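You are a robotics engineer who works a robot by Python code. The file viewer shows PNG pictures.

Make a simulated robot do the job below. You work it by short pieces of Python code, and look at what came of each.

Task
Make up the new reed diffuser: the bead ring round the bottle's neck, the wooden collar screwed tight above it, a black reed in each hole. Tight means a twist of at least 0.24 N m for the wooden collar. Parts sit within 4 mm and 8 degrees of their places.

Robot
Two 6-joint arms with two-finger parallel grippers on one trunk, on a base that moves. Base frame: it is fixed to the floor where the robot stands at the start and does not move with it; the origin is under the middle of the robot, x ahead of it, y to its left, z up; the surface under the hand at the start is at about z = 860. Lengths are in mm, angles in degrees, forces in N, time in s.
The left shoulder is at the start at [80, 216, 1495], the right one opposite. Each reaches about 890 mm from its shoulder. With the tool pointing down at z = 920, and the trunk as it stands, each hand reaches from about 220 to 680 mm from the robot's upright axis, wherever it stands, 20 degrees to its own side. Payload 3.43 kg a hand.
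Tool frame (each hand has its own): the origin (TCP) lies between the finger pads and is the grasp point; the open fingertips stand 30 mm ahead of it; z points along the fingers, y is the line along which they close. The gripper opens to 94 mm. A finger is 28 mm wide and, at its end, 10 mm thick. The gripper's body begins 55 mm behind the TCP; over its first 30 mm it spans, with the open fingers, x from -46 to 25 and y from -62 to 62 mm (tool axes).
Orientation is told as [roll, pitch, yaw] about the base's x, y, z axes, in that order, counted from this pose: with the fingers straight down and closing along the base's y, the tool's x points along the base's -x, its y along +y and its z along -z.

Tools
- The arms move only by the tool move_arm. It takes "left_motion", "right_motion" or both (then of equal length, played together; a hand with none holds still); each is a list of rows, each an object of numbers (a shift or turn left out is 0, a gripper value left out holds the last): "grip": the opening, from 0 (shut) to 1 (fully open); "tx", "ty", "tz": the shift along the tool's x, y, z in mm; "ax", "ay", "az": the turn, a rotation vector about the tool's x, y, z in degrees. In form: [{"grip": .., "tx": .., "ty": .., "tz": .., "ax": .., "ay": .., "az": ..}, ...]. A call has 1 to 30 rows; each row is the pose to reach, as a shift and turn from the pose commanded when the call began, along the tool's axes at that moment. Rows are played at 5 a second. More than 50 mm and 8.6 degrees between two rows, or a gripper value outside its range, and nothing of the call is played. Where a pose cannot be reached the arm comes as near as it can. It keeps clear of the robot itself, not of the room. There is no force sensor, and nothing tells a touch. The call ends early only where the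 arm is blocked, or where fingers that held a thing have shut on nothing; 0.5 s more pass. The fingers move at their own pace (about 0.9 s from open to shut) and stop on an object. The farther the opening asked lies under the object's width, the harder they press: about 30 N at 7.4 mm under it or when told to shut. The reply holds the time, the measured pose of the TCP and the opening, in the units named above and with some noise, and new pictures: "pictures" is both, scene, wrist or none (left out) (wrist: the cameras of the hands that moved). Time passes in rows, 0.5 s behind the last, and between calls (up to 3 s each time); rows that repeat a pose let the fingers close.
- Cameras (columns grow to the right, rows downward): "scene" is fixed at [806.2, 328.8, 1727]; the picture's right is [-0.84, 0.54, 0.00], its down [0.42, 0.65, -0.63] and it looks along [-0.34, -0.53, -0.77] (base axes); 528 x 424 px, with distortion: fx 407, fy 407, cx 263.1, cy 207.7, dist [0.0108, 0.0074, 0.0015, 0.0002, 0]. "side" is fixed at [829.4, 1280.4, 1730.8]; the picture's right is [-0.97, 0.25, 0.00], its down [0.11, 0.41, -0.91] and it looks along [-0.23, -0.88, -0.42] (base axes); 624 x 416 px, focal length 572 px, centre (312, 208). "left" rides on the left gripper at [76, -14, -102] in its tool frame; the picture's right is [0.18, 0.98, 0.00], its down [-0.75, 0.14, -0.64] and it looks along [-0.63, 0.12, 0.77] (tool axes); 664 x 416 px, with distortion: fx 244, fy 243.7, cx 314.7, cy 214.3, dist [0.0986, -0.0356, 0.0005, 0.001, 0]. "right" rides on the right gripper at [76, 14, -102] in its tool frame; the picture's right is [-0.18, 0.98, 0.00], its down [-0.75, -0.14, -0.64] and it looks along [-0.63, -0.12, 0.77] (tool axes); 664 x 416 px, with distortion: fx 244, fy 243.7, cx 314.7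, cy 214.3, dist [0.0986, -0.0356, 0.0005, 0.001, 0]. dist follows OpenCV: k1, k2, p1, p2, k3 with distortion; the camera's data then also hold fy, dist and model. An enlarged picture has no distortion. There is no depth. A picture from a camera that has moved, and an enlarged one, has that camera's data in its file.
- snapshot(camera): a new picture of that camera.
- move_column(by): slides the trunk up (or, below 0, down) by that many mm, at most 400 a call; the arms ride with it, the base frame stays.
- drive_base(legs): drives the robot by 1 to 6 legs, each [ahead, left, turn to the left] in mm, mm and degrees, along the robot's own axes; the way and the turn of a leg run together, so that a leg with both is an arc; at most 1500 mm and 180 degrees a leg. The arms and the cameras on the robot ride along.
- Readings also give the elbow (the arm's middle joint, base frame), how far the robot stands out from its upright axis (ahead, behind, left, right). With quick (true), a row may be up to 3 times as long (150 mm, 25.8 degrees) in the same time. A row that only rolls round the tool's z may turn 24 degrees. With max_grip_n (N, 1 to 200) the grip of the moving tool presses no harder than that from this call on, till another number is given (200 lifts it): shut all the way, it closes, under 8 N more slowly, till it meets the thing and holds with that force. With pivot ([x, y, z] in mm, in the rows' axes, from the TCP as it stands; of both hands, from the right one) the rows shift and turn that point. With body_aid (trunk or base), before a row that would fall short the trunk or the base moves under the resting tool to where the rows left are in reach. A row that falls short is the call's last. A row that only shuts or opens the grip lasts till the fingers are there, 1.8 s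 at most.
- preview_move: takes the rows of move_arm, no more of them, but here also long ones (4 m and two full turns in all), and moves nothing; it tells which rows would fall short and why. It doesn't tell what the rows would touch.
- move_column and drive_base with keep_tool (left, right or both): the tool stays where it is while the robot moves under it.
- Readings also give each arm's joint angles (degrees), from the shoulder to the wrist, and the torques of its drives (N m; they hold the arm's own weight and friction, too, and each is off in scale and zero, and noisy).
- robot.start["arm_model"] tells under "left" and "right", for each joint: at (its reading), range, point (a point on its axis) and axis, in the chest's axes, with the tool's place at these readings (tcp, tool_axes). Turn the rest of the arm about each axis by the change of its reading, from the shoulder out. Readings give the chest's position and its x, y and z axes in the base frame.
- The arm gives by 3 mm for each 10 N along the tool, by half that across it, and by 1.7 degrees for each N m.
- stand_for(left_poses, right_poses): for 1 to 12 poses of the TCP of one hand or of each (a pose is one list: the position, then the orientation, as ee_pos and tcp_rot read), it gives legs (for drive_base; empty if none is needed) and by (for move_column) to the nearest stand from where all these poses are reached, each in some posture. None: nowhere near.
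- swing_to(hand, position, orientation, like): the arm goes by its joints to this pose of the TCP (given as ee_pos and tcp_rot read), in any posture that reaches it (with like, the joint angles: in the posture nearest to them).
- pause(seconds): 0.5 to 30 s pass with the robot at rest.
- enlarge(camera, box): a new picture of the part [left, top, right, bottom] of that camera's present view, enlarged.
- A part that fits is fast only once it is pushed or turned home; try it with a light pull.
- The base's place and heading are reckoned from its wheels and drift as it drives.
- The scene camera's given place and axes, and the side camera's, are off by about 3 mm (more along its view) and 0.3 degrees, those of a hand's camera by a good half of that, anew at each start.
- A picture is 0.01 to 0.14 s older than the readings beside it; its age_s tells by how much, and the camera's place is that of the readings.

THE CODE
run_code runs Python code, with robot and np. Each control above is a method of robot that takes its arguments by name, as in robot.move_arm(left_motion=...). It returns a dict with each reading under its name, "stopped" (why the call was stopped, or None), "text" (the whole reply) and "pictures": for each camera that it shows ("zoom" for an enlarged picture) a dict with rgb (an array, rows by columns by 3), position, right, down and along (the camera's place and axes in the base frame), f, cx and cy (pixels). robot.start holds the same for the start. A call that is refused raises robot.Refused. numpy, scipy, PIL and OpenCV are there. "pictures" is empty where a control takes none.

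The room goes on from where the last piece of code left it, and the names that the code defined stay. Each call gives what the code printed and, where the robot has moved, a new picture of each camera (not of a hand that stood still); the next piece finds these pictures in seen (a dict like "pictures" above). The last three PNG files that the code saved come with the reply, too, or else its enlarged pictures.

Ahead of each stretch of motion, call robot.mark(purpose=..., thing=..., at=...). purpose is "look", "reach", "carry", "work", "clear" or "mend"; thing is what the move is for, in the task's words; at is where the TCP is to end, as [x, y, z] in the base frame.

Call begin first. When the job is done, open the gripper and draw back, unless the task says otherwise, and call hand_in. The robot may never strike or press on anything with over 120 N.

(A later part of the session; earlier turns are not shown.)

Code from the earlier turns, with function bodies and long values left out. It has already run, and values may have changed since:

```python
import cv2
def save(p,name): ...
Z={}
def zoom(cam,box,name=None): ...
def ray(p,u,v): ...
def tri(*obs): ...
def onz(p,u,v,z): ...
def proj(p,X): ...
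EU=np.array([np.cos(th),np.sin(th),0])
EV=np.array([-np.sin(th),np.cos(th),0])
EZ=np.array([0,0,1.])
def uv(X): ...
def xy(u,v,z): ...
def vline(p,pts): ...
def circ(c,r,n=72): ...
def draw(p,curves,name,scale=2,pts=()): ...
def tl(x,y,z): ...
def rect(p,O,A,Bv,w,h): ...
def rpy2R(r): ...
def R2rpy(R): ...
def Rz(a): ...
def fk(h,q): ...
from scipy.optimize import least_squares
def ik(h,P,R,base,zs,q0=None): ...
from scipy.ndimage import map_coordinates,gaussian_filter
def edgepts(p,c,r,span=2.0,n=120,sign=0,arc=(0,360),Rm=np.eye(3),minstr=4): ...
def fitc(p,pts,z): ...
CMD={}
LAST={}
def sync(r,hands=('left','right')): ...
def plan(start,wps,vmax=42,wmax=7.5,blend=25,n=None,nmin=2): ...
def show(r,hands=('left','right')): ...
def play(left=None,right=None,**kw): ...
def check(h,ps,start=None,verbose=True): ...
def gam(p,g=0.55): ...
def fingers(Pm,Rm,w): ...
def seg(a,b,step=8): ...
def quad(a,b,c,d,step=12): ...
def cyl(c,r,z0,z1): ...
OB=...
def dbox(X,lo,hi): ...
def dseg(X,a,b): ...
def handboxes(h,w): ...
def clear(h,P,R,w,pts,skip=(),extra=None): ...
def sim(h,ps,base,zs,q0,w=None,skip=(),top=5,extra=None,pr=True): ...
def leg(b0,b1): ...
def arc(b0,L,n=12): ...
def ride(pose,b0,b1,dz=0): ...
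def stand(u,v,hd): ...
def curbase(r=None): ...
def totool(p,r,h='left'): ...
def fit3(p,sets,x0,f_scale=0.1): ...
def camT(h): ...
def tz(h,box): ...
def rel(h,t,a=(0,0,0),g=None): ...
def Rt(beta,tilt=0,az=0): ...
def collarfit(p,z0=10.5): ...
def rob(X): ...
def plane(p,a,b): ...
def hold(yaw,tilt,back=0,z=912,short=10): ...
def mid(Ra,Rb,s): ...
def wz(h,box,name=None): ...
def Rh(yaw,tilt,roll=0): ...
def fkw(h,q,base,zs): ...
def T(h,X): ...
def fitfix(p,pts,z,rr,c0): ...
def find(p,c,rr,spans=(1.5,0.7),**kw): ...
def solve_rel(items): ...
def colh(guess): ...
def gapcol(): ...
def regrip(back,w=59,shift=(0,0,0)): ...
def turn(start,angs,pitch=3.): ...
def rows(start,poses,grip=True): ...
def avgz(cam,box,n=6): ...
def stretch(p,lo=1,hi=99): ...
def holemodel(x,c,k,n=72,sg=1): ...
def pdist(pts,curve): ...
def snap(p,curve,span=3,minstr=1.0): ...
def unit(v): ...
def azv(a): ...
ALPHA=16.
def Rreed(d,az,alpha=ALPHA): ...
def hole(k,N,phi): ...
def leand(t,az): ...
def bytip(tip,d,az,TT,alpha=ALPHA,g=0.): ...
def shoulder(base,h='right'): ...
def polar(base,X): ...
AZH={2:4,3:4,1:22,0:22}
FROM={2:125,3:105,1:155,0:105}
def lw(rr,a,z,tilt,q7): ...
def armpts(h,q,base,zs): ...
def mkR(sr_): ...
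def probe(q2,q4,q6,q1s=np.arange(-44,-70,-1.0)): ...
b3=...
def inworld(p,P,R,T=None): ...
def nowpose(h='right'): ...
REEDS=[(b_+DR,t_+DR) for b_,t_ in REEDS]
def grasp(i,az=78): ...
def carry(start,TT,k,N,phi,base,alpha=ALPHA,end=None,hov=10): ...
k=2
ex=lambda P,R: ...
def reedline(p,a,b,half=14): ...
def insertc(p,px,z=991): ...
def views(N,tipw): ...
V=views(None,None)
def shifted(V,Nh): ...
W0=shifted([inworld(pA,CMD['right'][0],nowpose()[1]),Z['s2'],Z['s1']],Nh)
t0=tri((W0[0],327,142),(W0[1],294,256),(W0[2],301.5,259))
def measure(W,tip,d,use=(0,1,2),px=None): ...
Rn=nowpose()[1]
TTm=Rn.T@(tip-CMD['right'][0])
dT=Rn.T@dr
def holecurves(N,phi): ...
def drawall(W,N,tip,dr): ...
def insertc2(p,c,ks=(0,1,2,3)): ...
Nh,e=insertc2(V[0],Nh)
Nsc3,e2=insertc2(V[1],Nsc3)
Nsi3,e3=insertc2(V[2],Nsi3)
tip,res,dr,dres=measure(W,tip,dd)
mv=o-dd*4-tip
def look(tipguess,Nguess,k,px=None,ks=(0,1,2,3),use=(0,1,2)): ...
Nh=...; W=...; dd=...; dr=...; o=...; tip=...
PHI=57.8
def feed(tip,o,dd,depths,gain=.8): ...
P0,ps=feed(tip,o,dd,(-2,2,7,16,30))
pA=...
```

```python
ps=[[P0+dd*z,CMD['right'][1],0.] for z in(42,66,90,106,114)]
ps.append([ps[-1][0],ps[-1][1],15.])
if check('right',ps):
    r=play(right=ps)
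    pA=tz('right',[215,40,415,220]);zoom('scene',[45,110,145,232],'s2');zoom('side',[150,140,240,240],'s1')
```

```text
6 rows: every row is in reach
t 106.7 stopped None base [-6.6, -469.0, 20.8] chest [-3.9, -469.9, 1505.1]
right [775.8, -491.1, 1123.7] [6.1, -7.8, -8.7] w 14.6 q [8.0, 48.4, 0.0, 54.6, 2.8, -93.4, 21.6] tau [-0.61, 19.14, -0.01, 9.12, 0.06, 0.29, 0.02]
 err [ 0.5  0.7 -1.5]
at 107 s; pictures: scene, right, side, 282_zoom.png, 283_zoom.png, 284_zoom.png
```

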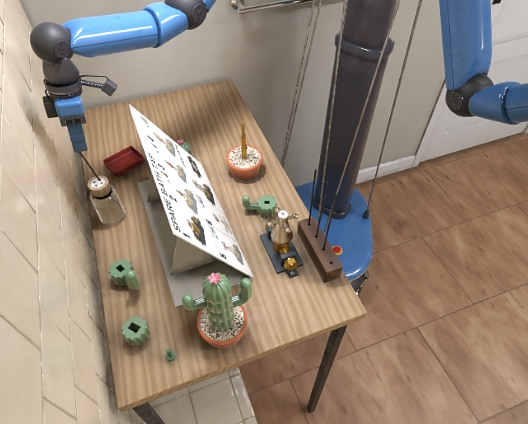

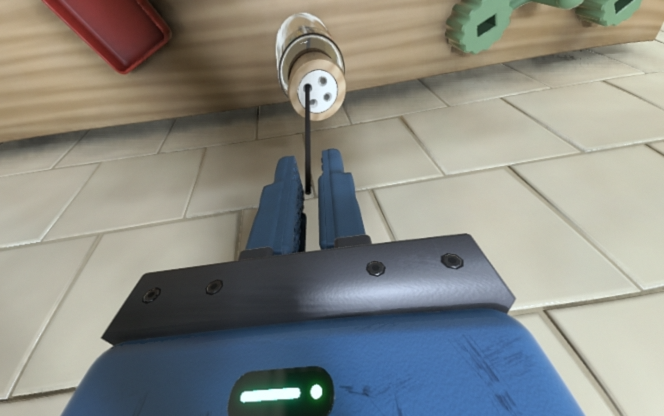

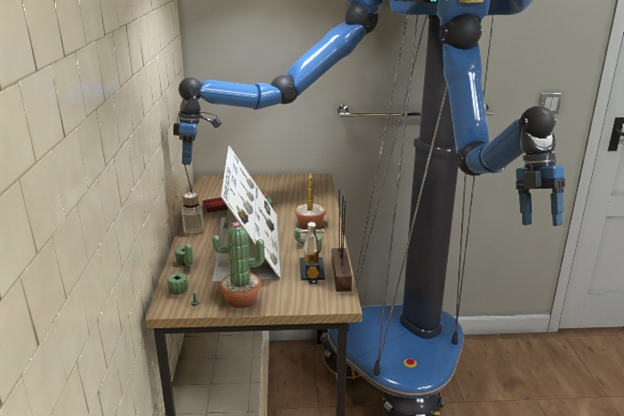

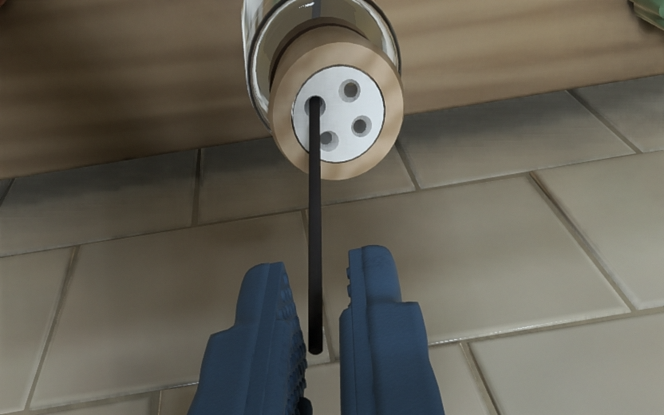

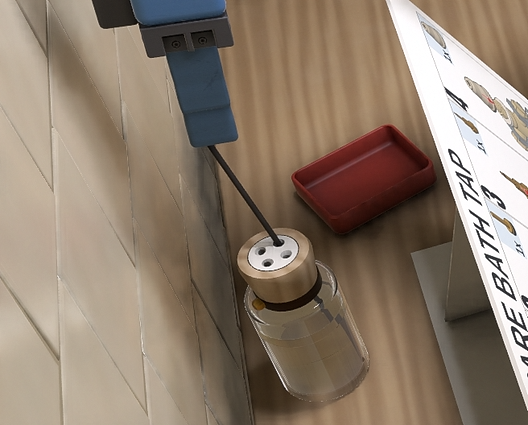

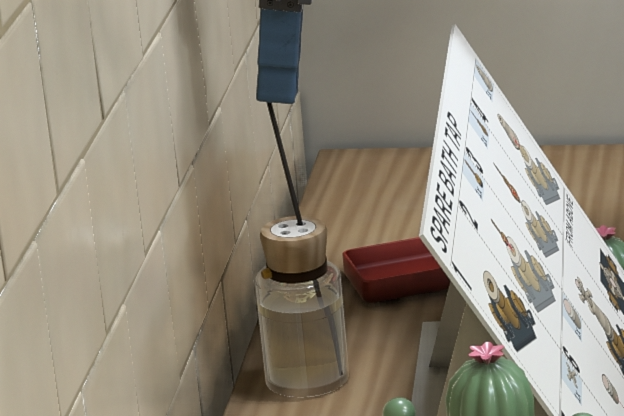

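```python
OB['in%d'%k]=seg(o,o-dd*122,3);OB.pop('reed4')
REEDS=[(b_+1.5*EV,t_+1.5*EV) for b_,t_ in REEDS]
def fetch(i):
    G,d=grasp(i);P,R,_=CMD['right'];sh=shoulder(b3);rr,a=polar(b3,G[0])
    W=[(P-R[:,2]*48,R,16),(sh+azv(44)*610+EZ*1192,Rt(38,15,42),20),(G[0]-d*62+EU*25,G[1],20),(G[0]-d*38,G[1],19),(G[0],G[1],17)]
    ps=plan(CMD['right'],W,vmax=44,wmax=8,blend=10)
    return ps,G
ps,G=fetch(2)
sim('right',ps,b3,1505,LAST['right_joint angles'],top=6);print([uv(p_[0]-G[0]).tolist() for p_ in ps[-5:]])
if check('right',ps):
    robot.mark(purpose='reach',thing='black reed',at=G[0].round(1).tolist())
    r=play(right=ps+[G])
    pA=tz('right',[215,0,415,200]);zoom('scene',[55,130,145,232],'s2');zoom('side',[150,150,240,240],'s1')
```

```text
right ikerr 0 qmin [ -47.4   37.9    0.    56.8   -1.7 -107.2   -0.3] qmax [  8.1  48.2   0.   84.9   2.7 -90.9  21.5] 
   [('in2', (7, 'f-', 0)), ('reed3', (8, 'f-', 16)), ('reed2', (10, 'f-', 17)), ('card', (35, 'f+', 5)), ('wall', (35, 'box', 0)), ('reed1', (52, 'f-', 17))]
[[70.7, -31.4, 64.5], [35.0, -8.2, 62.3], [4.1, -0.4, 40.8], [-0.2, -0.1, 10.7], [0.0, -0.0, 0.0]]
18 rows: every row is in reach
t 111.2 stopped None base [-6.6, -469.0, 20.8] chest [-4.0, -470.1, 1505.2]
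right [388.7, -57.9, 1114.2] [-1.2, -16.7, 66.4] w 3.0 q [-47.3, 39.7, 0.0, 68.0, -1.6, -91.0, 1.5] tau [0.88, 17.4, 0.02, 9.25, -0.2, 0.48, -0.06]
 err [1.3 1.2 0.4]
at 111 s; pictures: scene, right, side, 288_zoom.png, 289_zoom.png, 290_zoom.png
```

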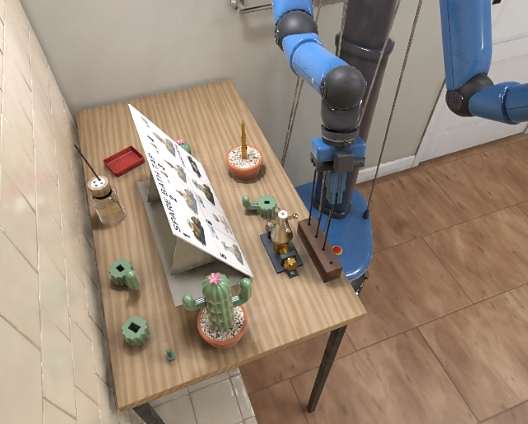

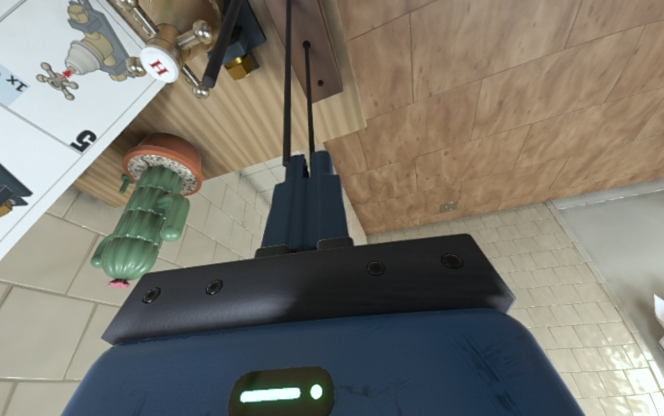

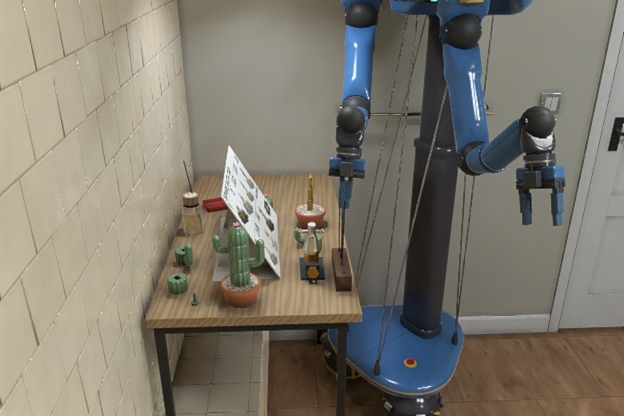

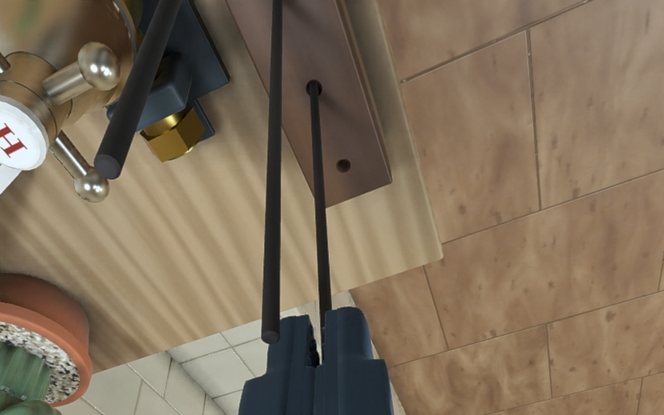

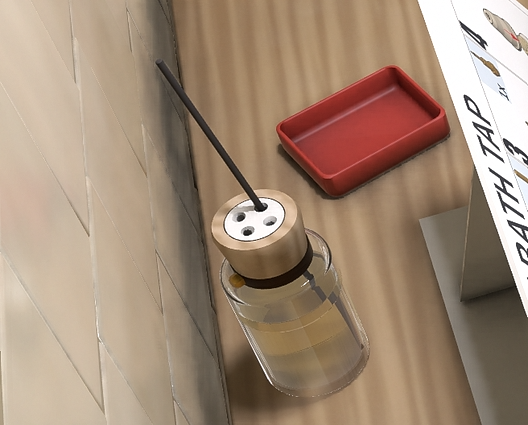

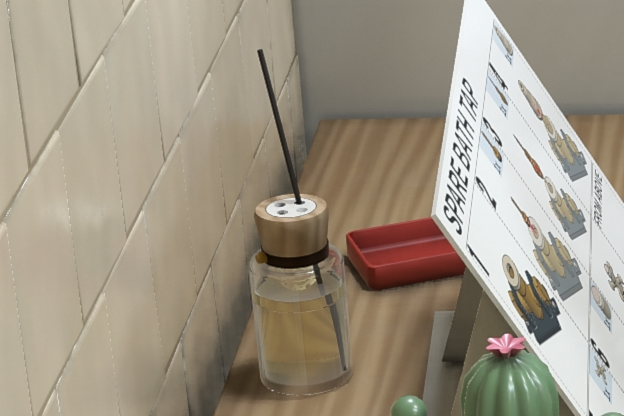

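```python
def tops(pairs):
    W0=shifted([None,Z['s2'],Z['s1']],Nh);out=[]
    for kk,a_,b_ in pairs:
        X,e=tri((W0[1],*a_),(W0[2],*b_));o_,d_=hole(kk,Nh,PHI);v=X-o_
        print('hole',kk,'top',uv(X-Nh),e,'out',np.linalg.norm(v).round(1),'off axis',np.degrees(np.arccos(-unit(v)@d_)).round(1));OB['in%d'%kk]=seg(o_,X,3)
tops([(2,(160,63.5),(260.5,50.5))])
def estTT(p,px,Gx=-7):
    w=inworld(p,CMD['right'][0],nowpose()[1]);X=nowpose()[1].T@(onz(w,*px,908.5)-CMD['right'][0]);Gq=np.array([Gx,0,22.])
    d=unit(X-Gq);return Gq+230*d,d
TT,dT=estTT(pA,(314.5,88.5));al=np.degrees(np.arctan2(dT[0],dT[2]));print(TT,al)
k=3;o,dd=hole(k,Nh,PHI)
ps=carry(CMD['right'],TT,k,Nh,PHI,b3,alpha=al,hov=10)
ins=[[ps[-1][0]+dd*s,ps[-1][1],0] for s in(40,80,128)]
sim('right',ps+ins,b3,1505,LAST['right_joint angles'],4,skip=['reed3','block','edge'],extra=ex)
if check('right',ps+ins):
    robot.mark(purpose='carry',thing='black reed',at=ins[-1][0].round(1).tolist())
    r=play(right=ps)
    V=views(None,None)
```

```text
hole 2 top [ 14.3 -20.4 109.4] [0.2, 0.2] out 111.8 off axis 1.8
[ 58.31325496   2.28870886 242.51970556] 16.4981708319282
right ikerr 0 qmin [ -47.5   39.8    0.    34.8  -12.3 -111.8    1.5] qmax [  1.2  76.3   0.   75.   -0.5 -87.7  26.6] 
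   [('in2', (10, 'reed', 24)), ('reed2', (13, 'f-', 0)), ('wall', (22, 'box', 21)), ('card', (33, 'reed', 12)), ('tap', (55, 'reed', 0))]
25 rows: every row is in reach
t 116.1 stopped None base [-6.6, -469.0, 20.8] chest [-4.0, -469.7, 1505.2]
right [803.8, -443.1, 1248.0] [-8.2, -10.7, -6.6] w 3.0 q [0.2, 67.2, 0.0, 38.4, -12.2, -99.6, 25.2] tau [-0.65, 21.37, 0.11, 9.49, -0.23, 0.16, -0.03]
 err [1.8 2.4 0.2]
at 116 s; pictures: scene, right, side, 294_zoom.png, 295_zoom.png, 296_zoom.png
```

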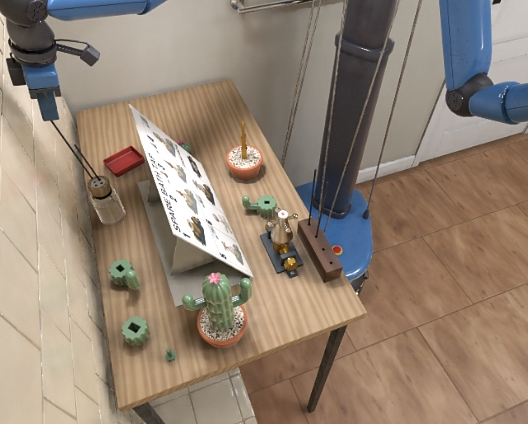

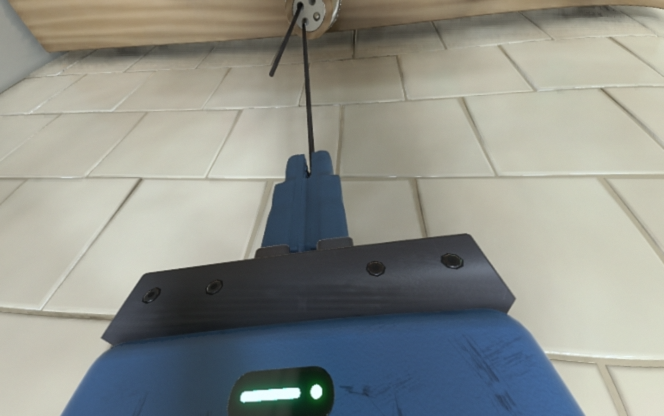

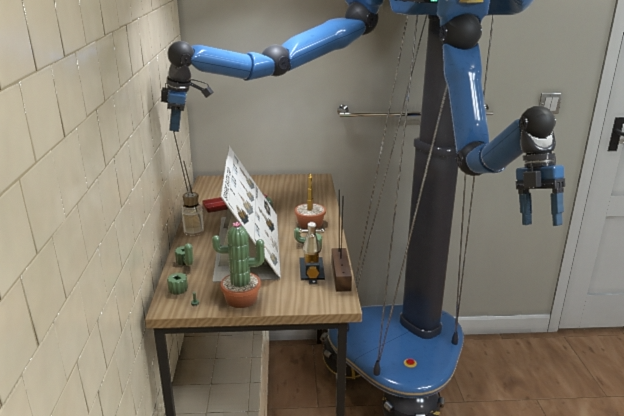

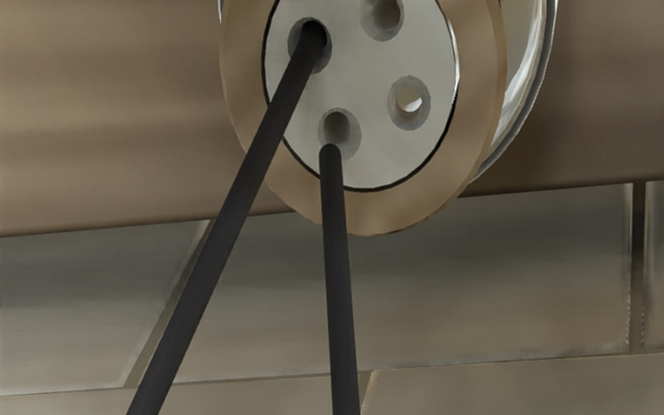

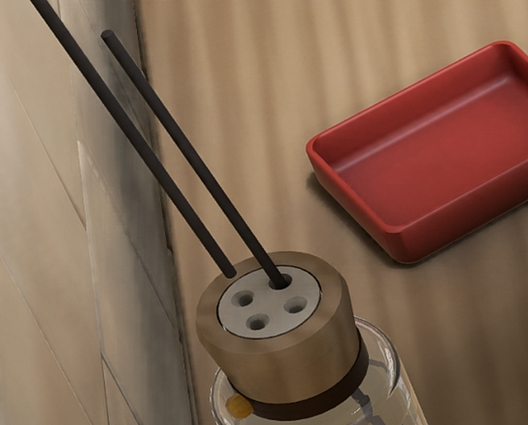

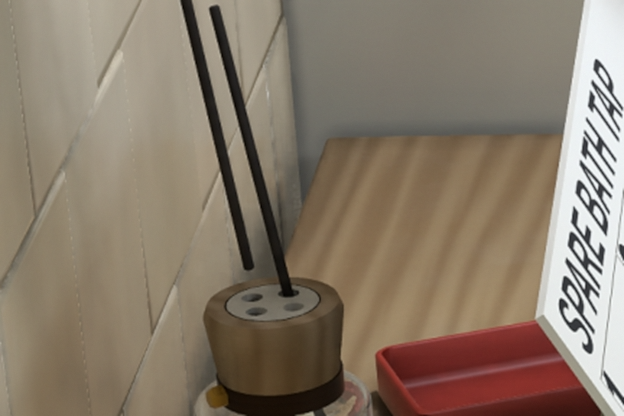

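```python
Ng=onz(V[0],359.5,74,991);tg=CMD['right'][0]+CMD['right'][1]@TT
Nh,o,dd,tip,dr,W=look(tg,Ng,k,px=[(330,144),(232,277),(248.5,270)],ks=(0,3))
```

```text
N [ 858.3 -299.7  991. ] 0.57 along -11.7 lateral [-0.9 -1.5  0.3] [0.4, 0.2, 0.2] angle 0.34 [-0.    0.02 -0.02]
at 116 s; pictures: o1.png, o2.png, o3.png
```

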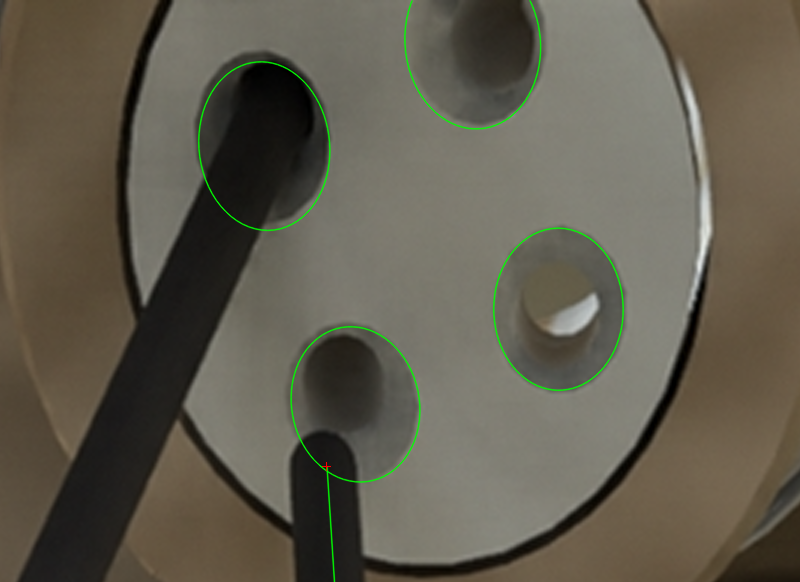

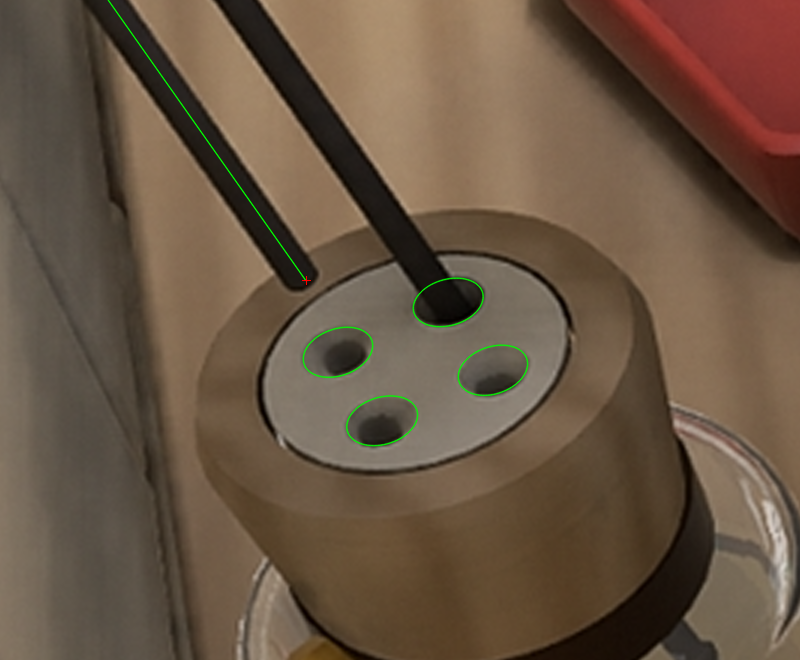

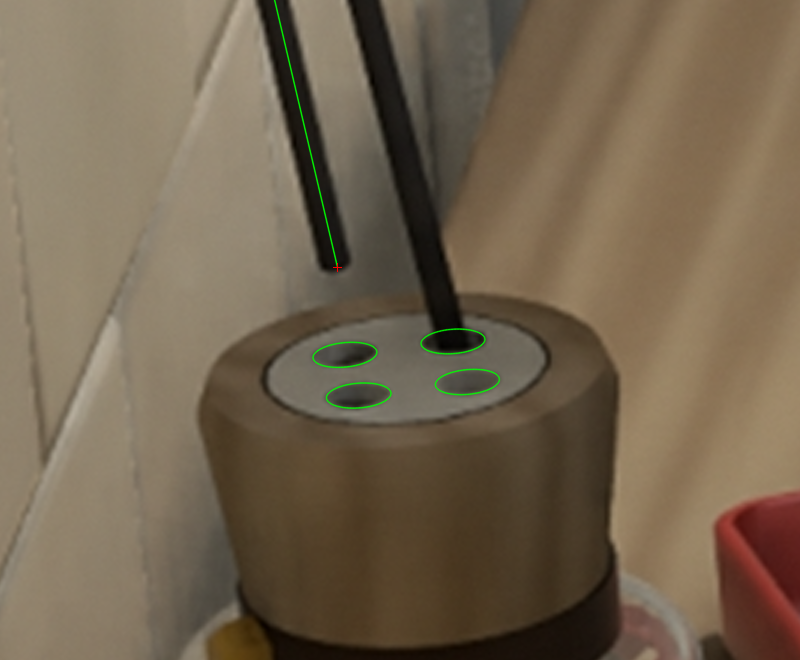

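```python
P0,ps=feed(tip,o,dd,(-7,-3,1,6,13),gain=.9)
if check('right',ps):
    r=play(right=ps)
    V=views(None,None)
```

```text
5 rows: every row is in reach
t 117.5 stopped None base [-6.6, -469.0, 20.8] chest [-3.7, -469.8, 1505.1]
right [801.6, -446.6, 1224.6] [-8.1, -10.6, -6.5] w 3.0 q [0.4, 65.1, 0.0, 38.5, -12.1, -97.5, 25.4] tau [-0.04, 21.03, 0.02, 9.86, -0.2, 0.13, -0.07]
 err [1.5 0.8 1.4]
at 118 s; pictures: scene, right, side, 303_zoom.png, 304_zoom.png, 305_zoom.png
```

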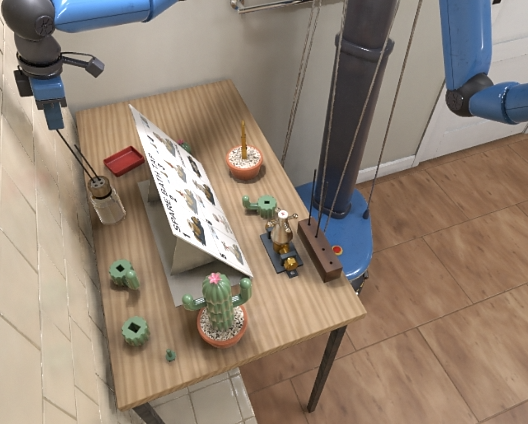

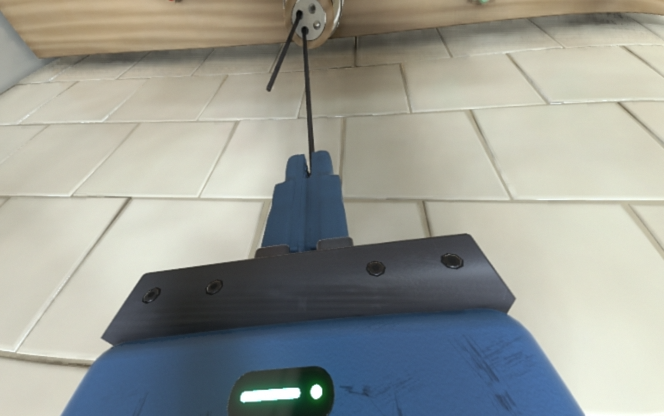

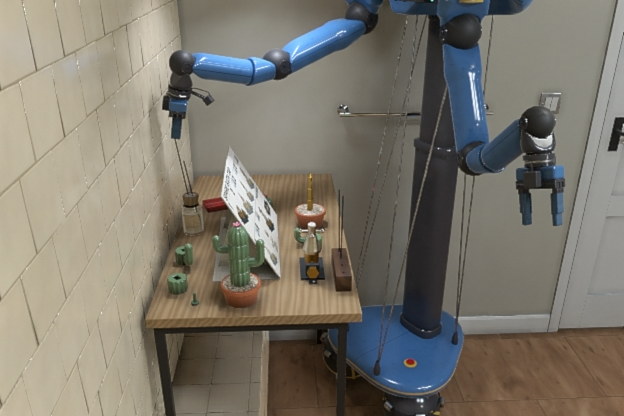

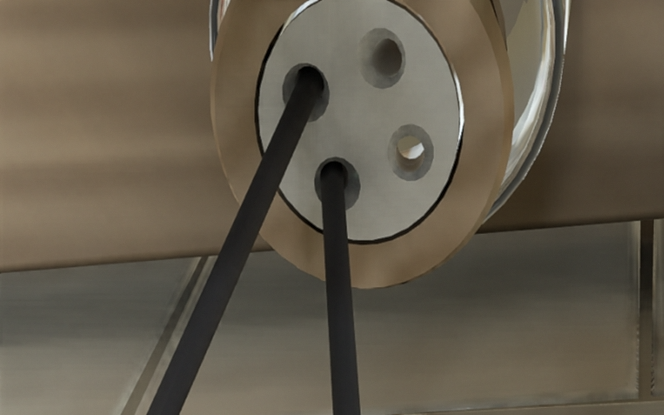

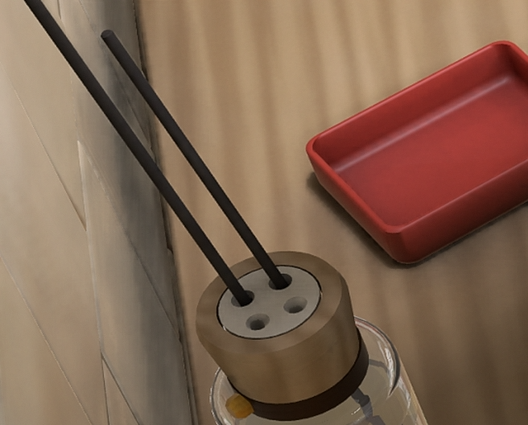

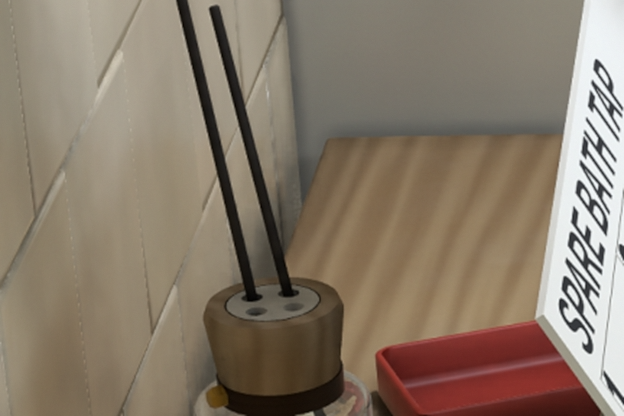

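```python
def lower(depths=(26,52,80,104,116,121)):
    ps=[[P0+dd*z,CMD['right'][1],0.] for z in depths];ps.append([ps[-1][0],ps[-1][1],15.])
    sim('right',ps,b3,1505,LAST['right_joint angles'],4,top=4);return ps
OB.pop('reed3');ps=lower()
if check('right',ps):
    r=play(right=ps);OB['in%d'%k]=seg(o,o-dd*112,3)
    ps,G=fetch(1);sim('right',ps,b3,1505,LAST['right_joint angles'],top=6)
    if r['stopped'] is None and r['right_grip_width']>10 and check('right',ps):
        robot.mark(purpose='reach',thing='black reed',at=G[0].round(1).tolist())
        r=play(right=ps+[G])
        pA=tz('right',[215,0,415,200]);zoom('scene',[55,130,145,232],'s2');zoom('side',[150,150,240,240],'s1')
```

```text
right ikerr 0 qmin [  0.5  57.4   0.   34.8 -12.2 -96.8  25.4] qmax [  1.2  63.5   0.   39.1 -12.  -86.4  26.9] 
   [('in2', (6, 'f-', 6)), ('wall', (24, 'box', 0)), ('card', (66, 'cam', 5)), ('strut', (95, 'cam', 6))]
7 rows: every row is in reach
t 119.4 stopped None base [-6.6, -469.0, 20.8] chest [-3.9, -470.0, 1505.1]
right [790.1, -460.1, 1116.4] [-8.4, -10.3, -6.5] w 15.0 q [1.1, 58.7, 0.0, 32.2, -12.2, -85.4, 27.3] tau [-0.36, 20.66, 0.02, 9.05, -0.3, 0.14, 0.0]
 err [ 3.1  0.8 -0.5]
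right ikerr 0 qmin [ -46.4   34.6    0.    38.   -12.  -108.8   -1.2] qmax [  1.   56.7   0.   87.3  -0.4 -89.   26.6] 
   [('in3', (7, 'f+', 0)), ('reed2', (8, 'f-', 15)), ('in2', (9, 'f-', 0)), ('reed1', (20, 'f-', 16)), ('card', (34, 'f+', 4)), ('wall', (35, 'box', 0))]
17 rows: every row is in reach
t 123.9 stopped None base [-6.6, -469.0, 20.8] chest [-3.9, -469.7, 1505.1]
right [384.3, -93.2, 1113.6] [-0.6, -14.8, 66.5] w 3.0 q [-46.2, 34.9, 0.0, 76.8, -0.8, -96.8, 0.4] tau [0.51, 16.87, -0.09, 9.56, -0.05, 0.43, -0.03]
 err [ 1.5  0.2 -0.6]
at 124 s; pictures: scene, right, side, 311_zoom.png, 312_zoom.png, 313_zoom.png
```

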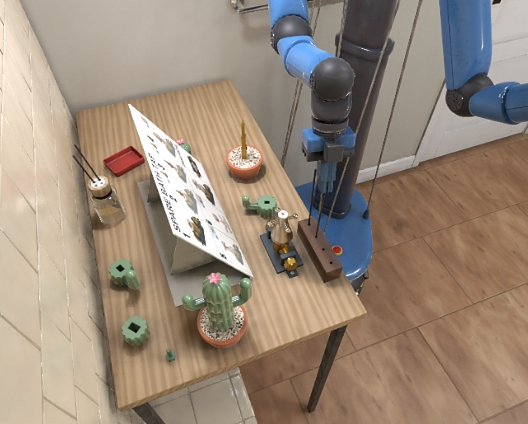

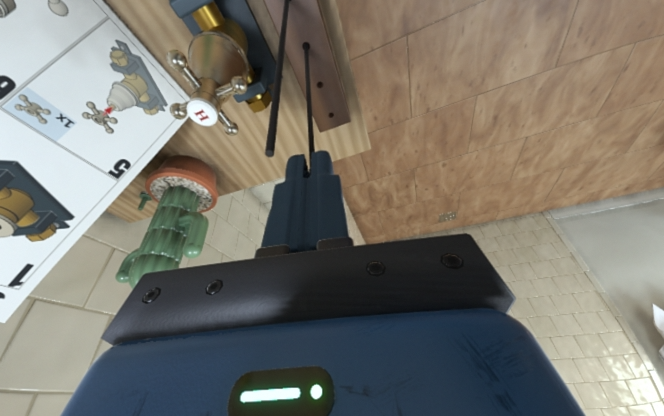

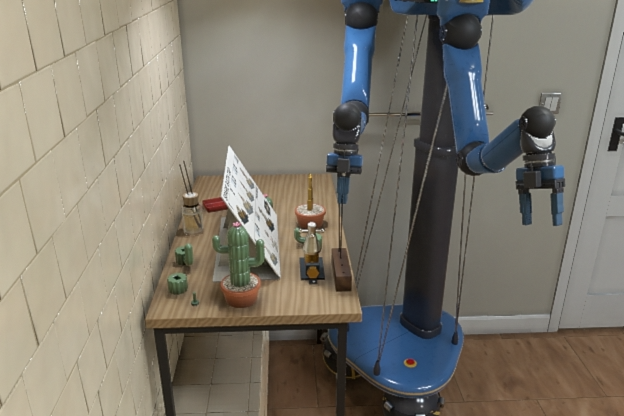

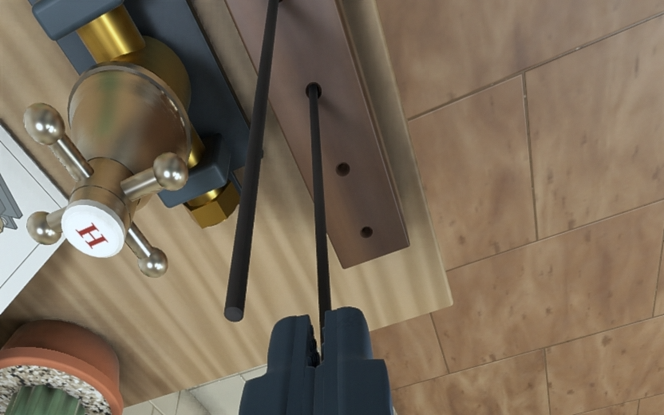

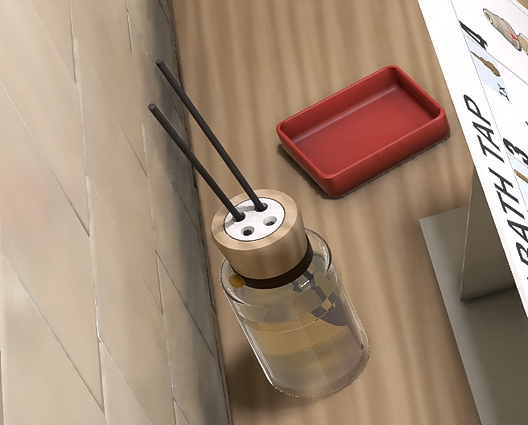

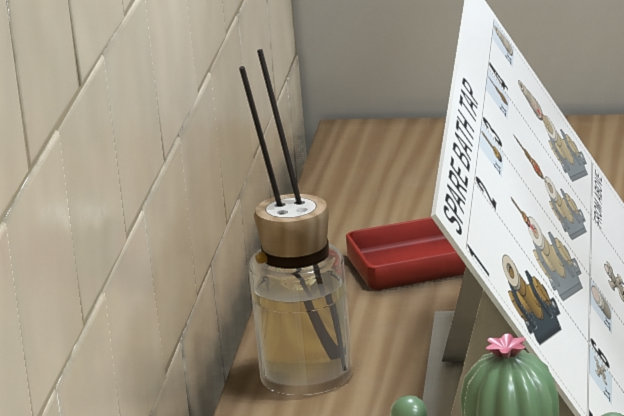

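```python
tops([(2,(160,63.5),(260.5,50.5)),(3,(152,107),(242,67.5))])
TT,dT=estTT(pA,(313.5,91));al=np.degrees(np.arctan2(dT[0],dT[2]));TT=TT+[0,-1.3,-1.2];print(TT,al)
w=inworld(pA,CMD['right'][0],nowpose()[1]);X1=onz(w,233.5,314,1107);print('reed1 top',uv(X1),uv(REEDS[0][1]))
def carry(start,TT,k,N,phi,base,alpha=ALPHA,hov=9,side=(42,50),rho4=712):
    tip0=start[0]+start[1]@TT;o,d=hole(k,N,phi);r0,a0=polar(base,tip0);sh=shoulder(base)
    d0=start[1]@np.array([np.sin(np.radians(alpha)),0,np.cos(np.radians(alpha))])
    def pw(rr,a,z,lean=0): return bytip(sh+rr*azv(a)+EZ*z,leand(lean,a),a-2,TT,alpha)
    W=[[start[0]-d0*75,start[1],0.],pw(max(r0+10,668),max(a0-3,77),1040),pw(712,60,1152),pw(rho4,46,1156,-1),
       bytip(o+azv(FROM[k])*side[0]+EZ*side[1],d,AZH[k]+3,TT,alpha),bytip(o-d*hov,d,AZH[k],TT,alpha)]
    return plan(start,W,vmax=44,wmax=8,blend=13)
k=1;o,dd=hole(k,Nh,PHI);FROM[1]=125
ps=carry(CMD['right'],TT,k,Nh,PHI,b3,alpha=al,side=(36,36),rho4=716)
ins=[[ps[-1][0]+dd*s,ps[-1][1],g_] for s,g_ in((40,0),(80,0),(130,15))]
q=sim('right',ps+ins,b3,1505,LAST['right_joint angles'],4,skip=['reed2','block','edge'],extra=ex,top=6);print(q[:,5])
check('right',ps+ins)
```

```text
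hole 2 top [ 14.2 -20.4 109.4] [0.2, 0.2] out 111.8 off axis 1.8
hole 3 top [ 21.   14.7 110.1] [0.0, 0.0] out 112.6 off axis 2.1
[5.71486383e+01 2.21410147e-01 2.41667919e+02] 16.195353294330857
reed1 top [ 400.7  -44.  1107. ] [ 401.3  -45.2 1105. ]
right ikerr 0 qmin [ -46.4   31.9    0.    45.8   -1.  -114.3    0.7] qmax [  8.3  76.8   0.   95.4   4.6 -87.    6.4] 
   [('in2', (11, 'reed', 23)), ('in3', (17, 'reed', 24)), ('reed1', (23, 'f-', 0)), ('card', (35, 'reed', 12)), ('tap', (46, 'reed', 3)), ('strut', (61, 'reed', 12))]
[ -98.4 -103.  -107.6 -109.1 -109.6 -110.4 -111.4 -111.9 -111.6 -110.4
 -108.7 -108.9 -108.7 -107.6 -107.1 -111.2 -113.4 -114.3 -114.  -112.9
 -110.9 -108.4 -107.5 -101.5  -95.2  -87. ]
26 rows: every row is in reach
at 124 s; pictures: scene, side
```

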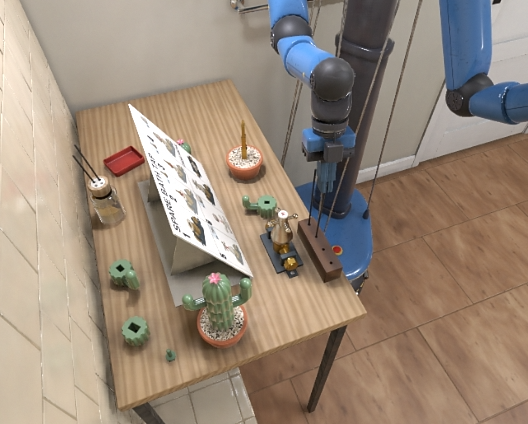

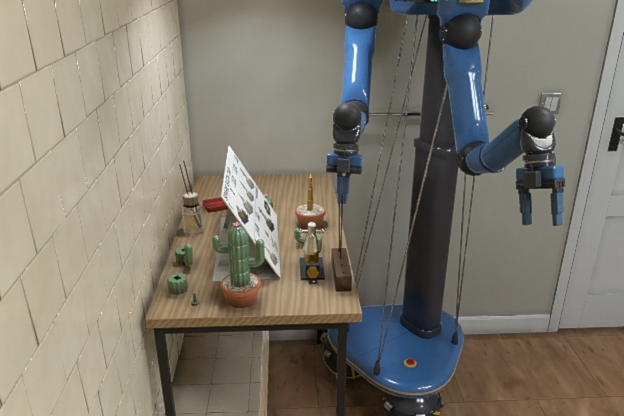

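```python
robot.mark(purpose='carry',thing='black reed',at=ins[-1][0].round(1).tolist())
r=play(right=ps)
V=views(None,None)
```

```text
t 129.0 stopped None base [-6.6, -469.0, 20.8] chest [-3.8, -469.6, 1505.1]
right [729.0, -497.2, 1242.8] [6.6, -24.2, 7.5] w 3.0 q [8.2, 38.4, 0.0, 93.6, 4.7, -107.3, 6.1] tau [-0.69, 16.64, 0.0, 8.66, -0.04, 0.61, -0.01]
 err [1.8 2.  0.5]
at 129 s; pictures: scene, right, side, 318_zoom.png, 319_zoom.png, 320_zoom.png
```

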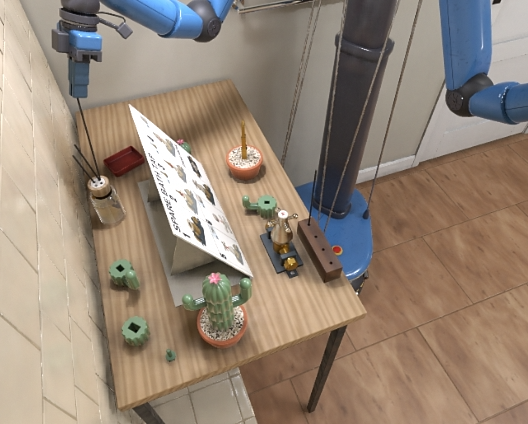

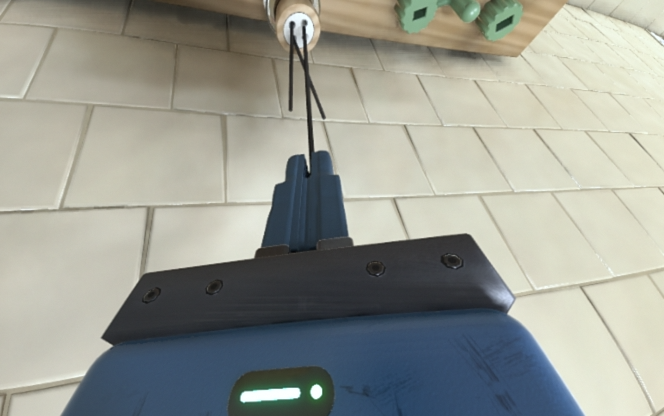

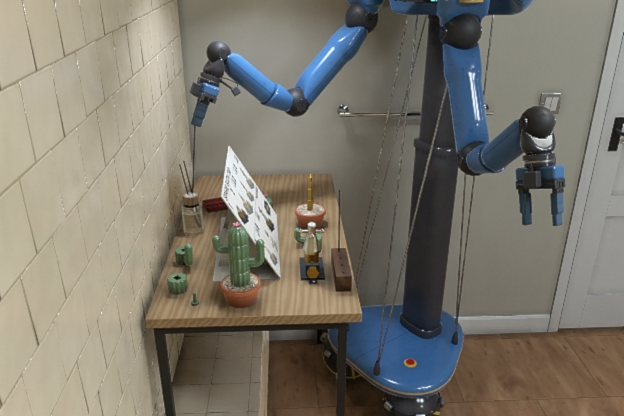

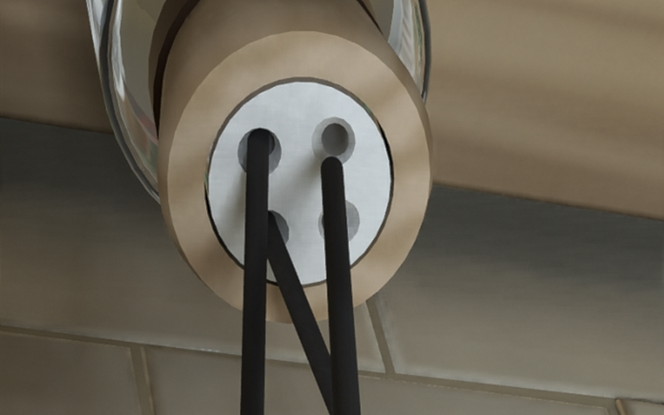

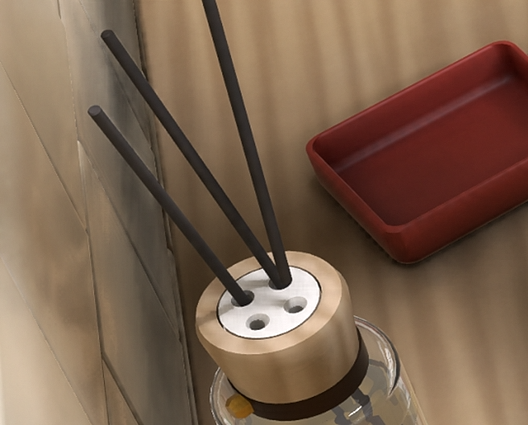

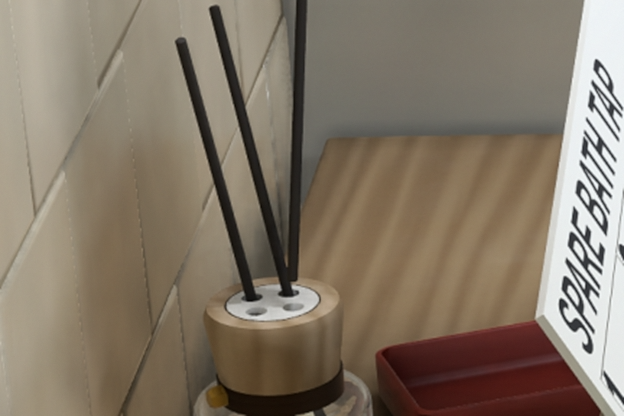

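```python
Ng=onz(V[0],300,183,991);tg=CMD['right'][0]+CMD['right'][1]@TT
Nh,o,dd,tip,dr,W=look(tg,Ng,k,px=[(332,156),(286.5,284),(292.5,281)],ks=(1,))
```

```text
N [ 857.9 -298.9  991. ] 0.44 along -9.6 lateral [ 0.2 -0.5 -0.1] [0.2, 0.5, 0.4] angle 0.26 [ 0.    0.02 -0.02]
at 129 s; pictures: o1.png, o2.png, o3.png
```

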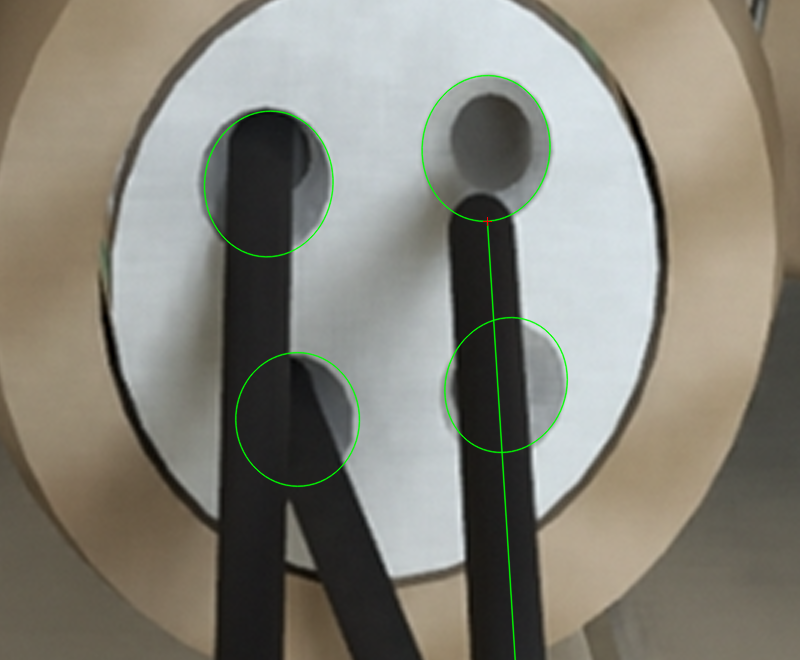

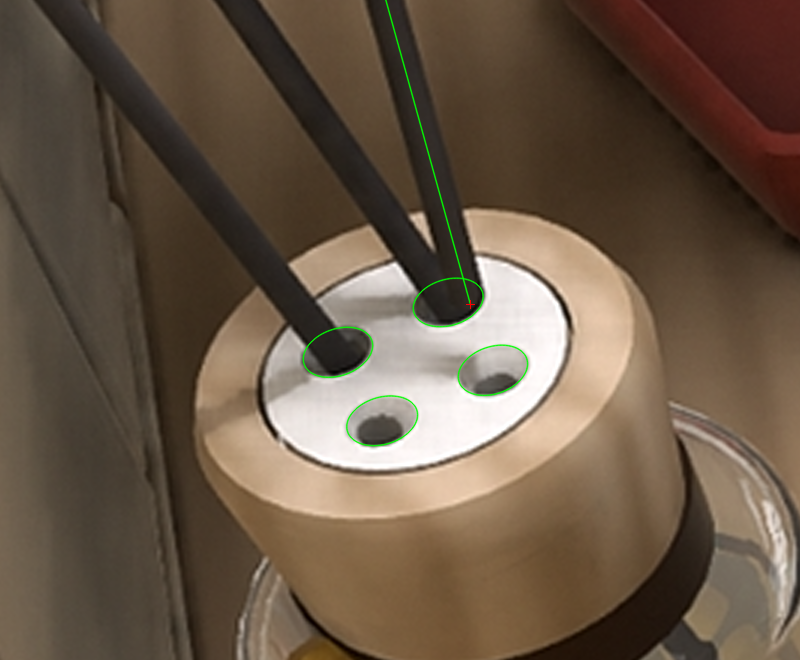

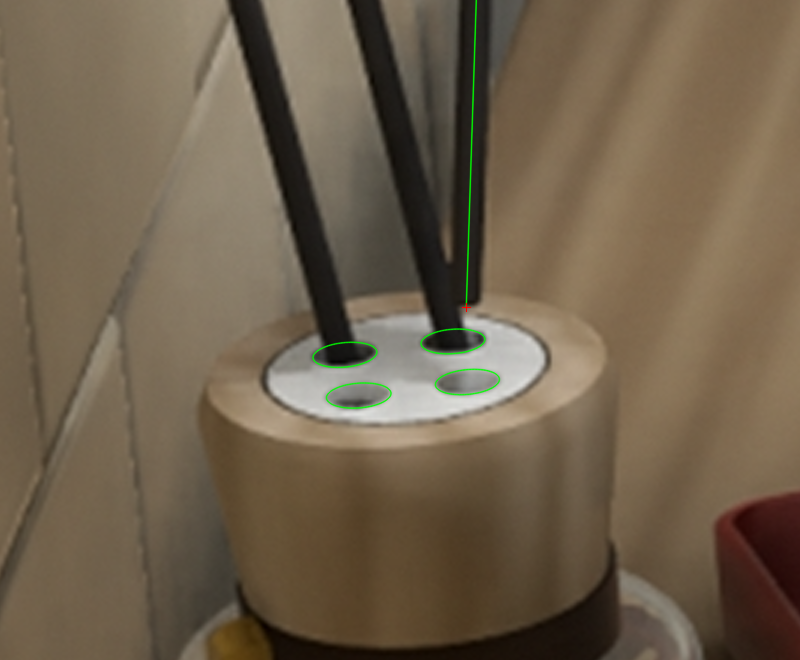

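```python
OB.pop('reed2')
P0,ps=feed(tip,o,dd,(-5,-1,4,12),gain=1.0);ps+=lower((28,54,82,104,116,121))
if check('right',ps):
    r=play(right=ps);OB['in%d'%k]=seg(o,o-dd*112,3)
    pB=tz('right',[215,40,415,220]);zoom('scene',[55,120,155,232]);zoom('side',[150,140,240,240])
```

```text
right ikerr 0 qmin [   6.9   31.9    0.    79.7    3.8 -101.9    5.7] qmax [  7.8  35.6   0.   90.9   4.3 -86.9   5.9] 
   [('in2', (15, 'f-', 6)), ('in3', (34, 'f+', 6)), ('card', (43, 'cam', 5)), ('wall', (77, 'f-', 6))]
11 rows: every row is in reach
t 131.6 stopped None base [-6.6, -469.0, 20.8] chest [-3.9, -470.0, 1505.1]
right [743.8, -481.8, 1113.5] [6.7, -24.2, 7.4] w 14.4 q [6.9, 32.1, 0.0, 79.4, 4.1, -86.7, 5.6] tau [-0.59, 16.21, -0.04, 9.86, 0.05, 0.64, -0.02]
 err [ 0.9  0.6 -0.3]
at 132 s; pictures: scene, right, side, 327_zoom.png, 328_zoom.png, 329_zoom.png
```

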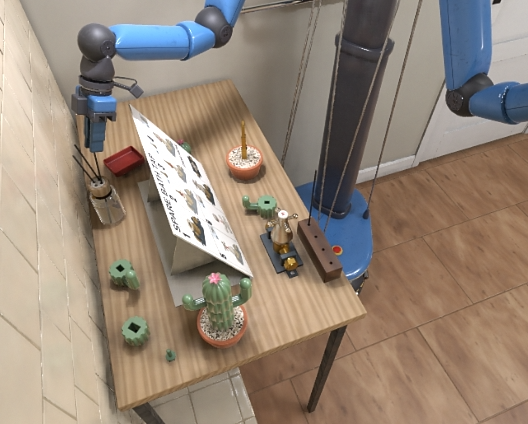

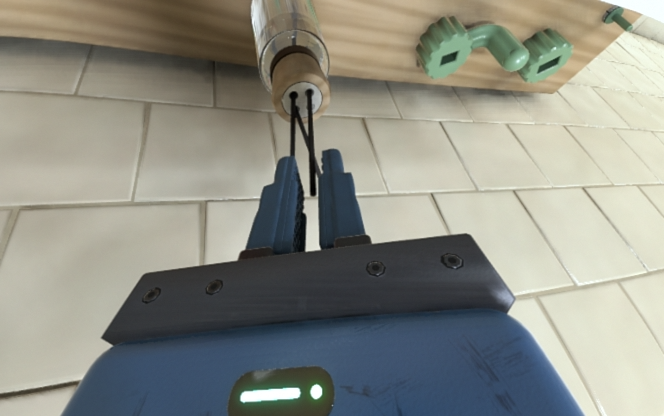

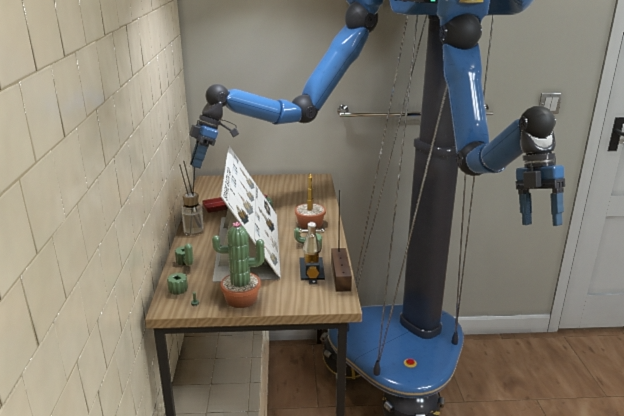

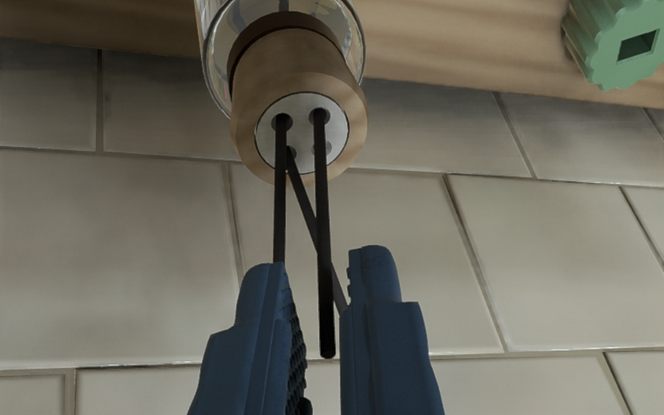

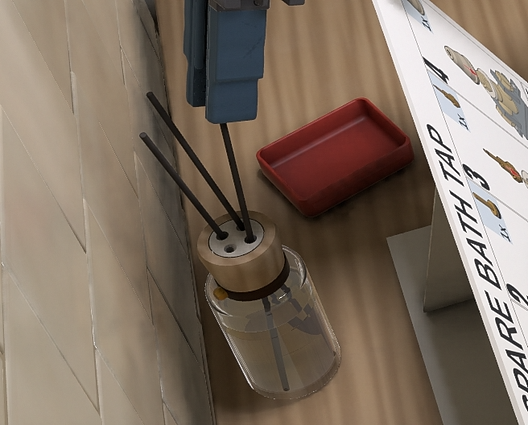

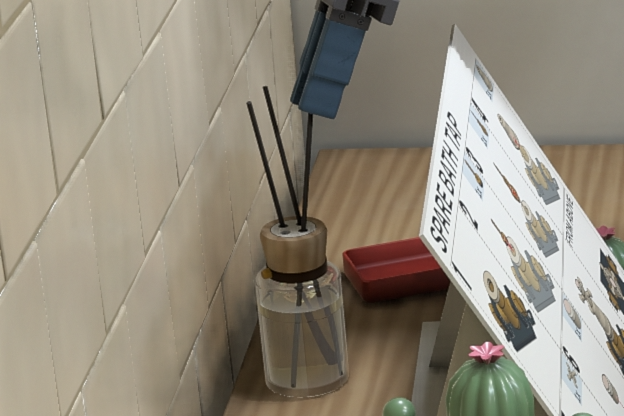

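```python
REEDS[0]=(REEDS[0][0],xy(400.9,-44.3,1106.5));OB['reed1']=seg(*REEDS[0])
ps,G=fetch(0);q=sim('right',ps,b3,1505,LAST['right_joint angles'],top=6)
if check('right',ps):
    robot.mark(purpose='reach',thing='black reed',at=G[0].round(1).tolist())
    r=play(right=ps+[G])
    pA=tz('right',[215,0,415,200]);zoom('scene',[55,130,145,232],'s2');zoom('side',[150,150,240,240],'s1')
```

```text
right ikerr 0 qmin [ -44.4   27.1    0.    81.9   -0.4 -110.6   -2.5] qmax [  7.   40.    0.   94.4   3.9 -88.9   6.1] 
   [('in1', (7, 'f+', 0)), ('reed1', (8, 'f+', 16)), ('in2', (20, 'f-', 0)), ('card', (27, 'f+', 4)), ('in3', (39, 'f+', 0)), ('strut', (55, 'f+', 4))]
17 rows: every row is in reach
t 136.1 stopped None base [-6.6, -469.0, 20.8] chest [-3.9, -469.7, 1505.1]
right [380.7, -136.0, 1115.1] [0.7, -16.5, 66.1] w 3.0 q [-44.2, 27.3, 0.0, 89.7, 1.0, -100.5, -0.8] tau [-0.15, 14.59, 0.15, 9.35, 0.06, 0.48, -0.03]
 err [2.5 1.6 1.7]
at 136 s; pictures: scene, right, side, 333_zoom.png, 334_zoom.png, 335_zoom.png
```

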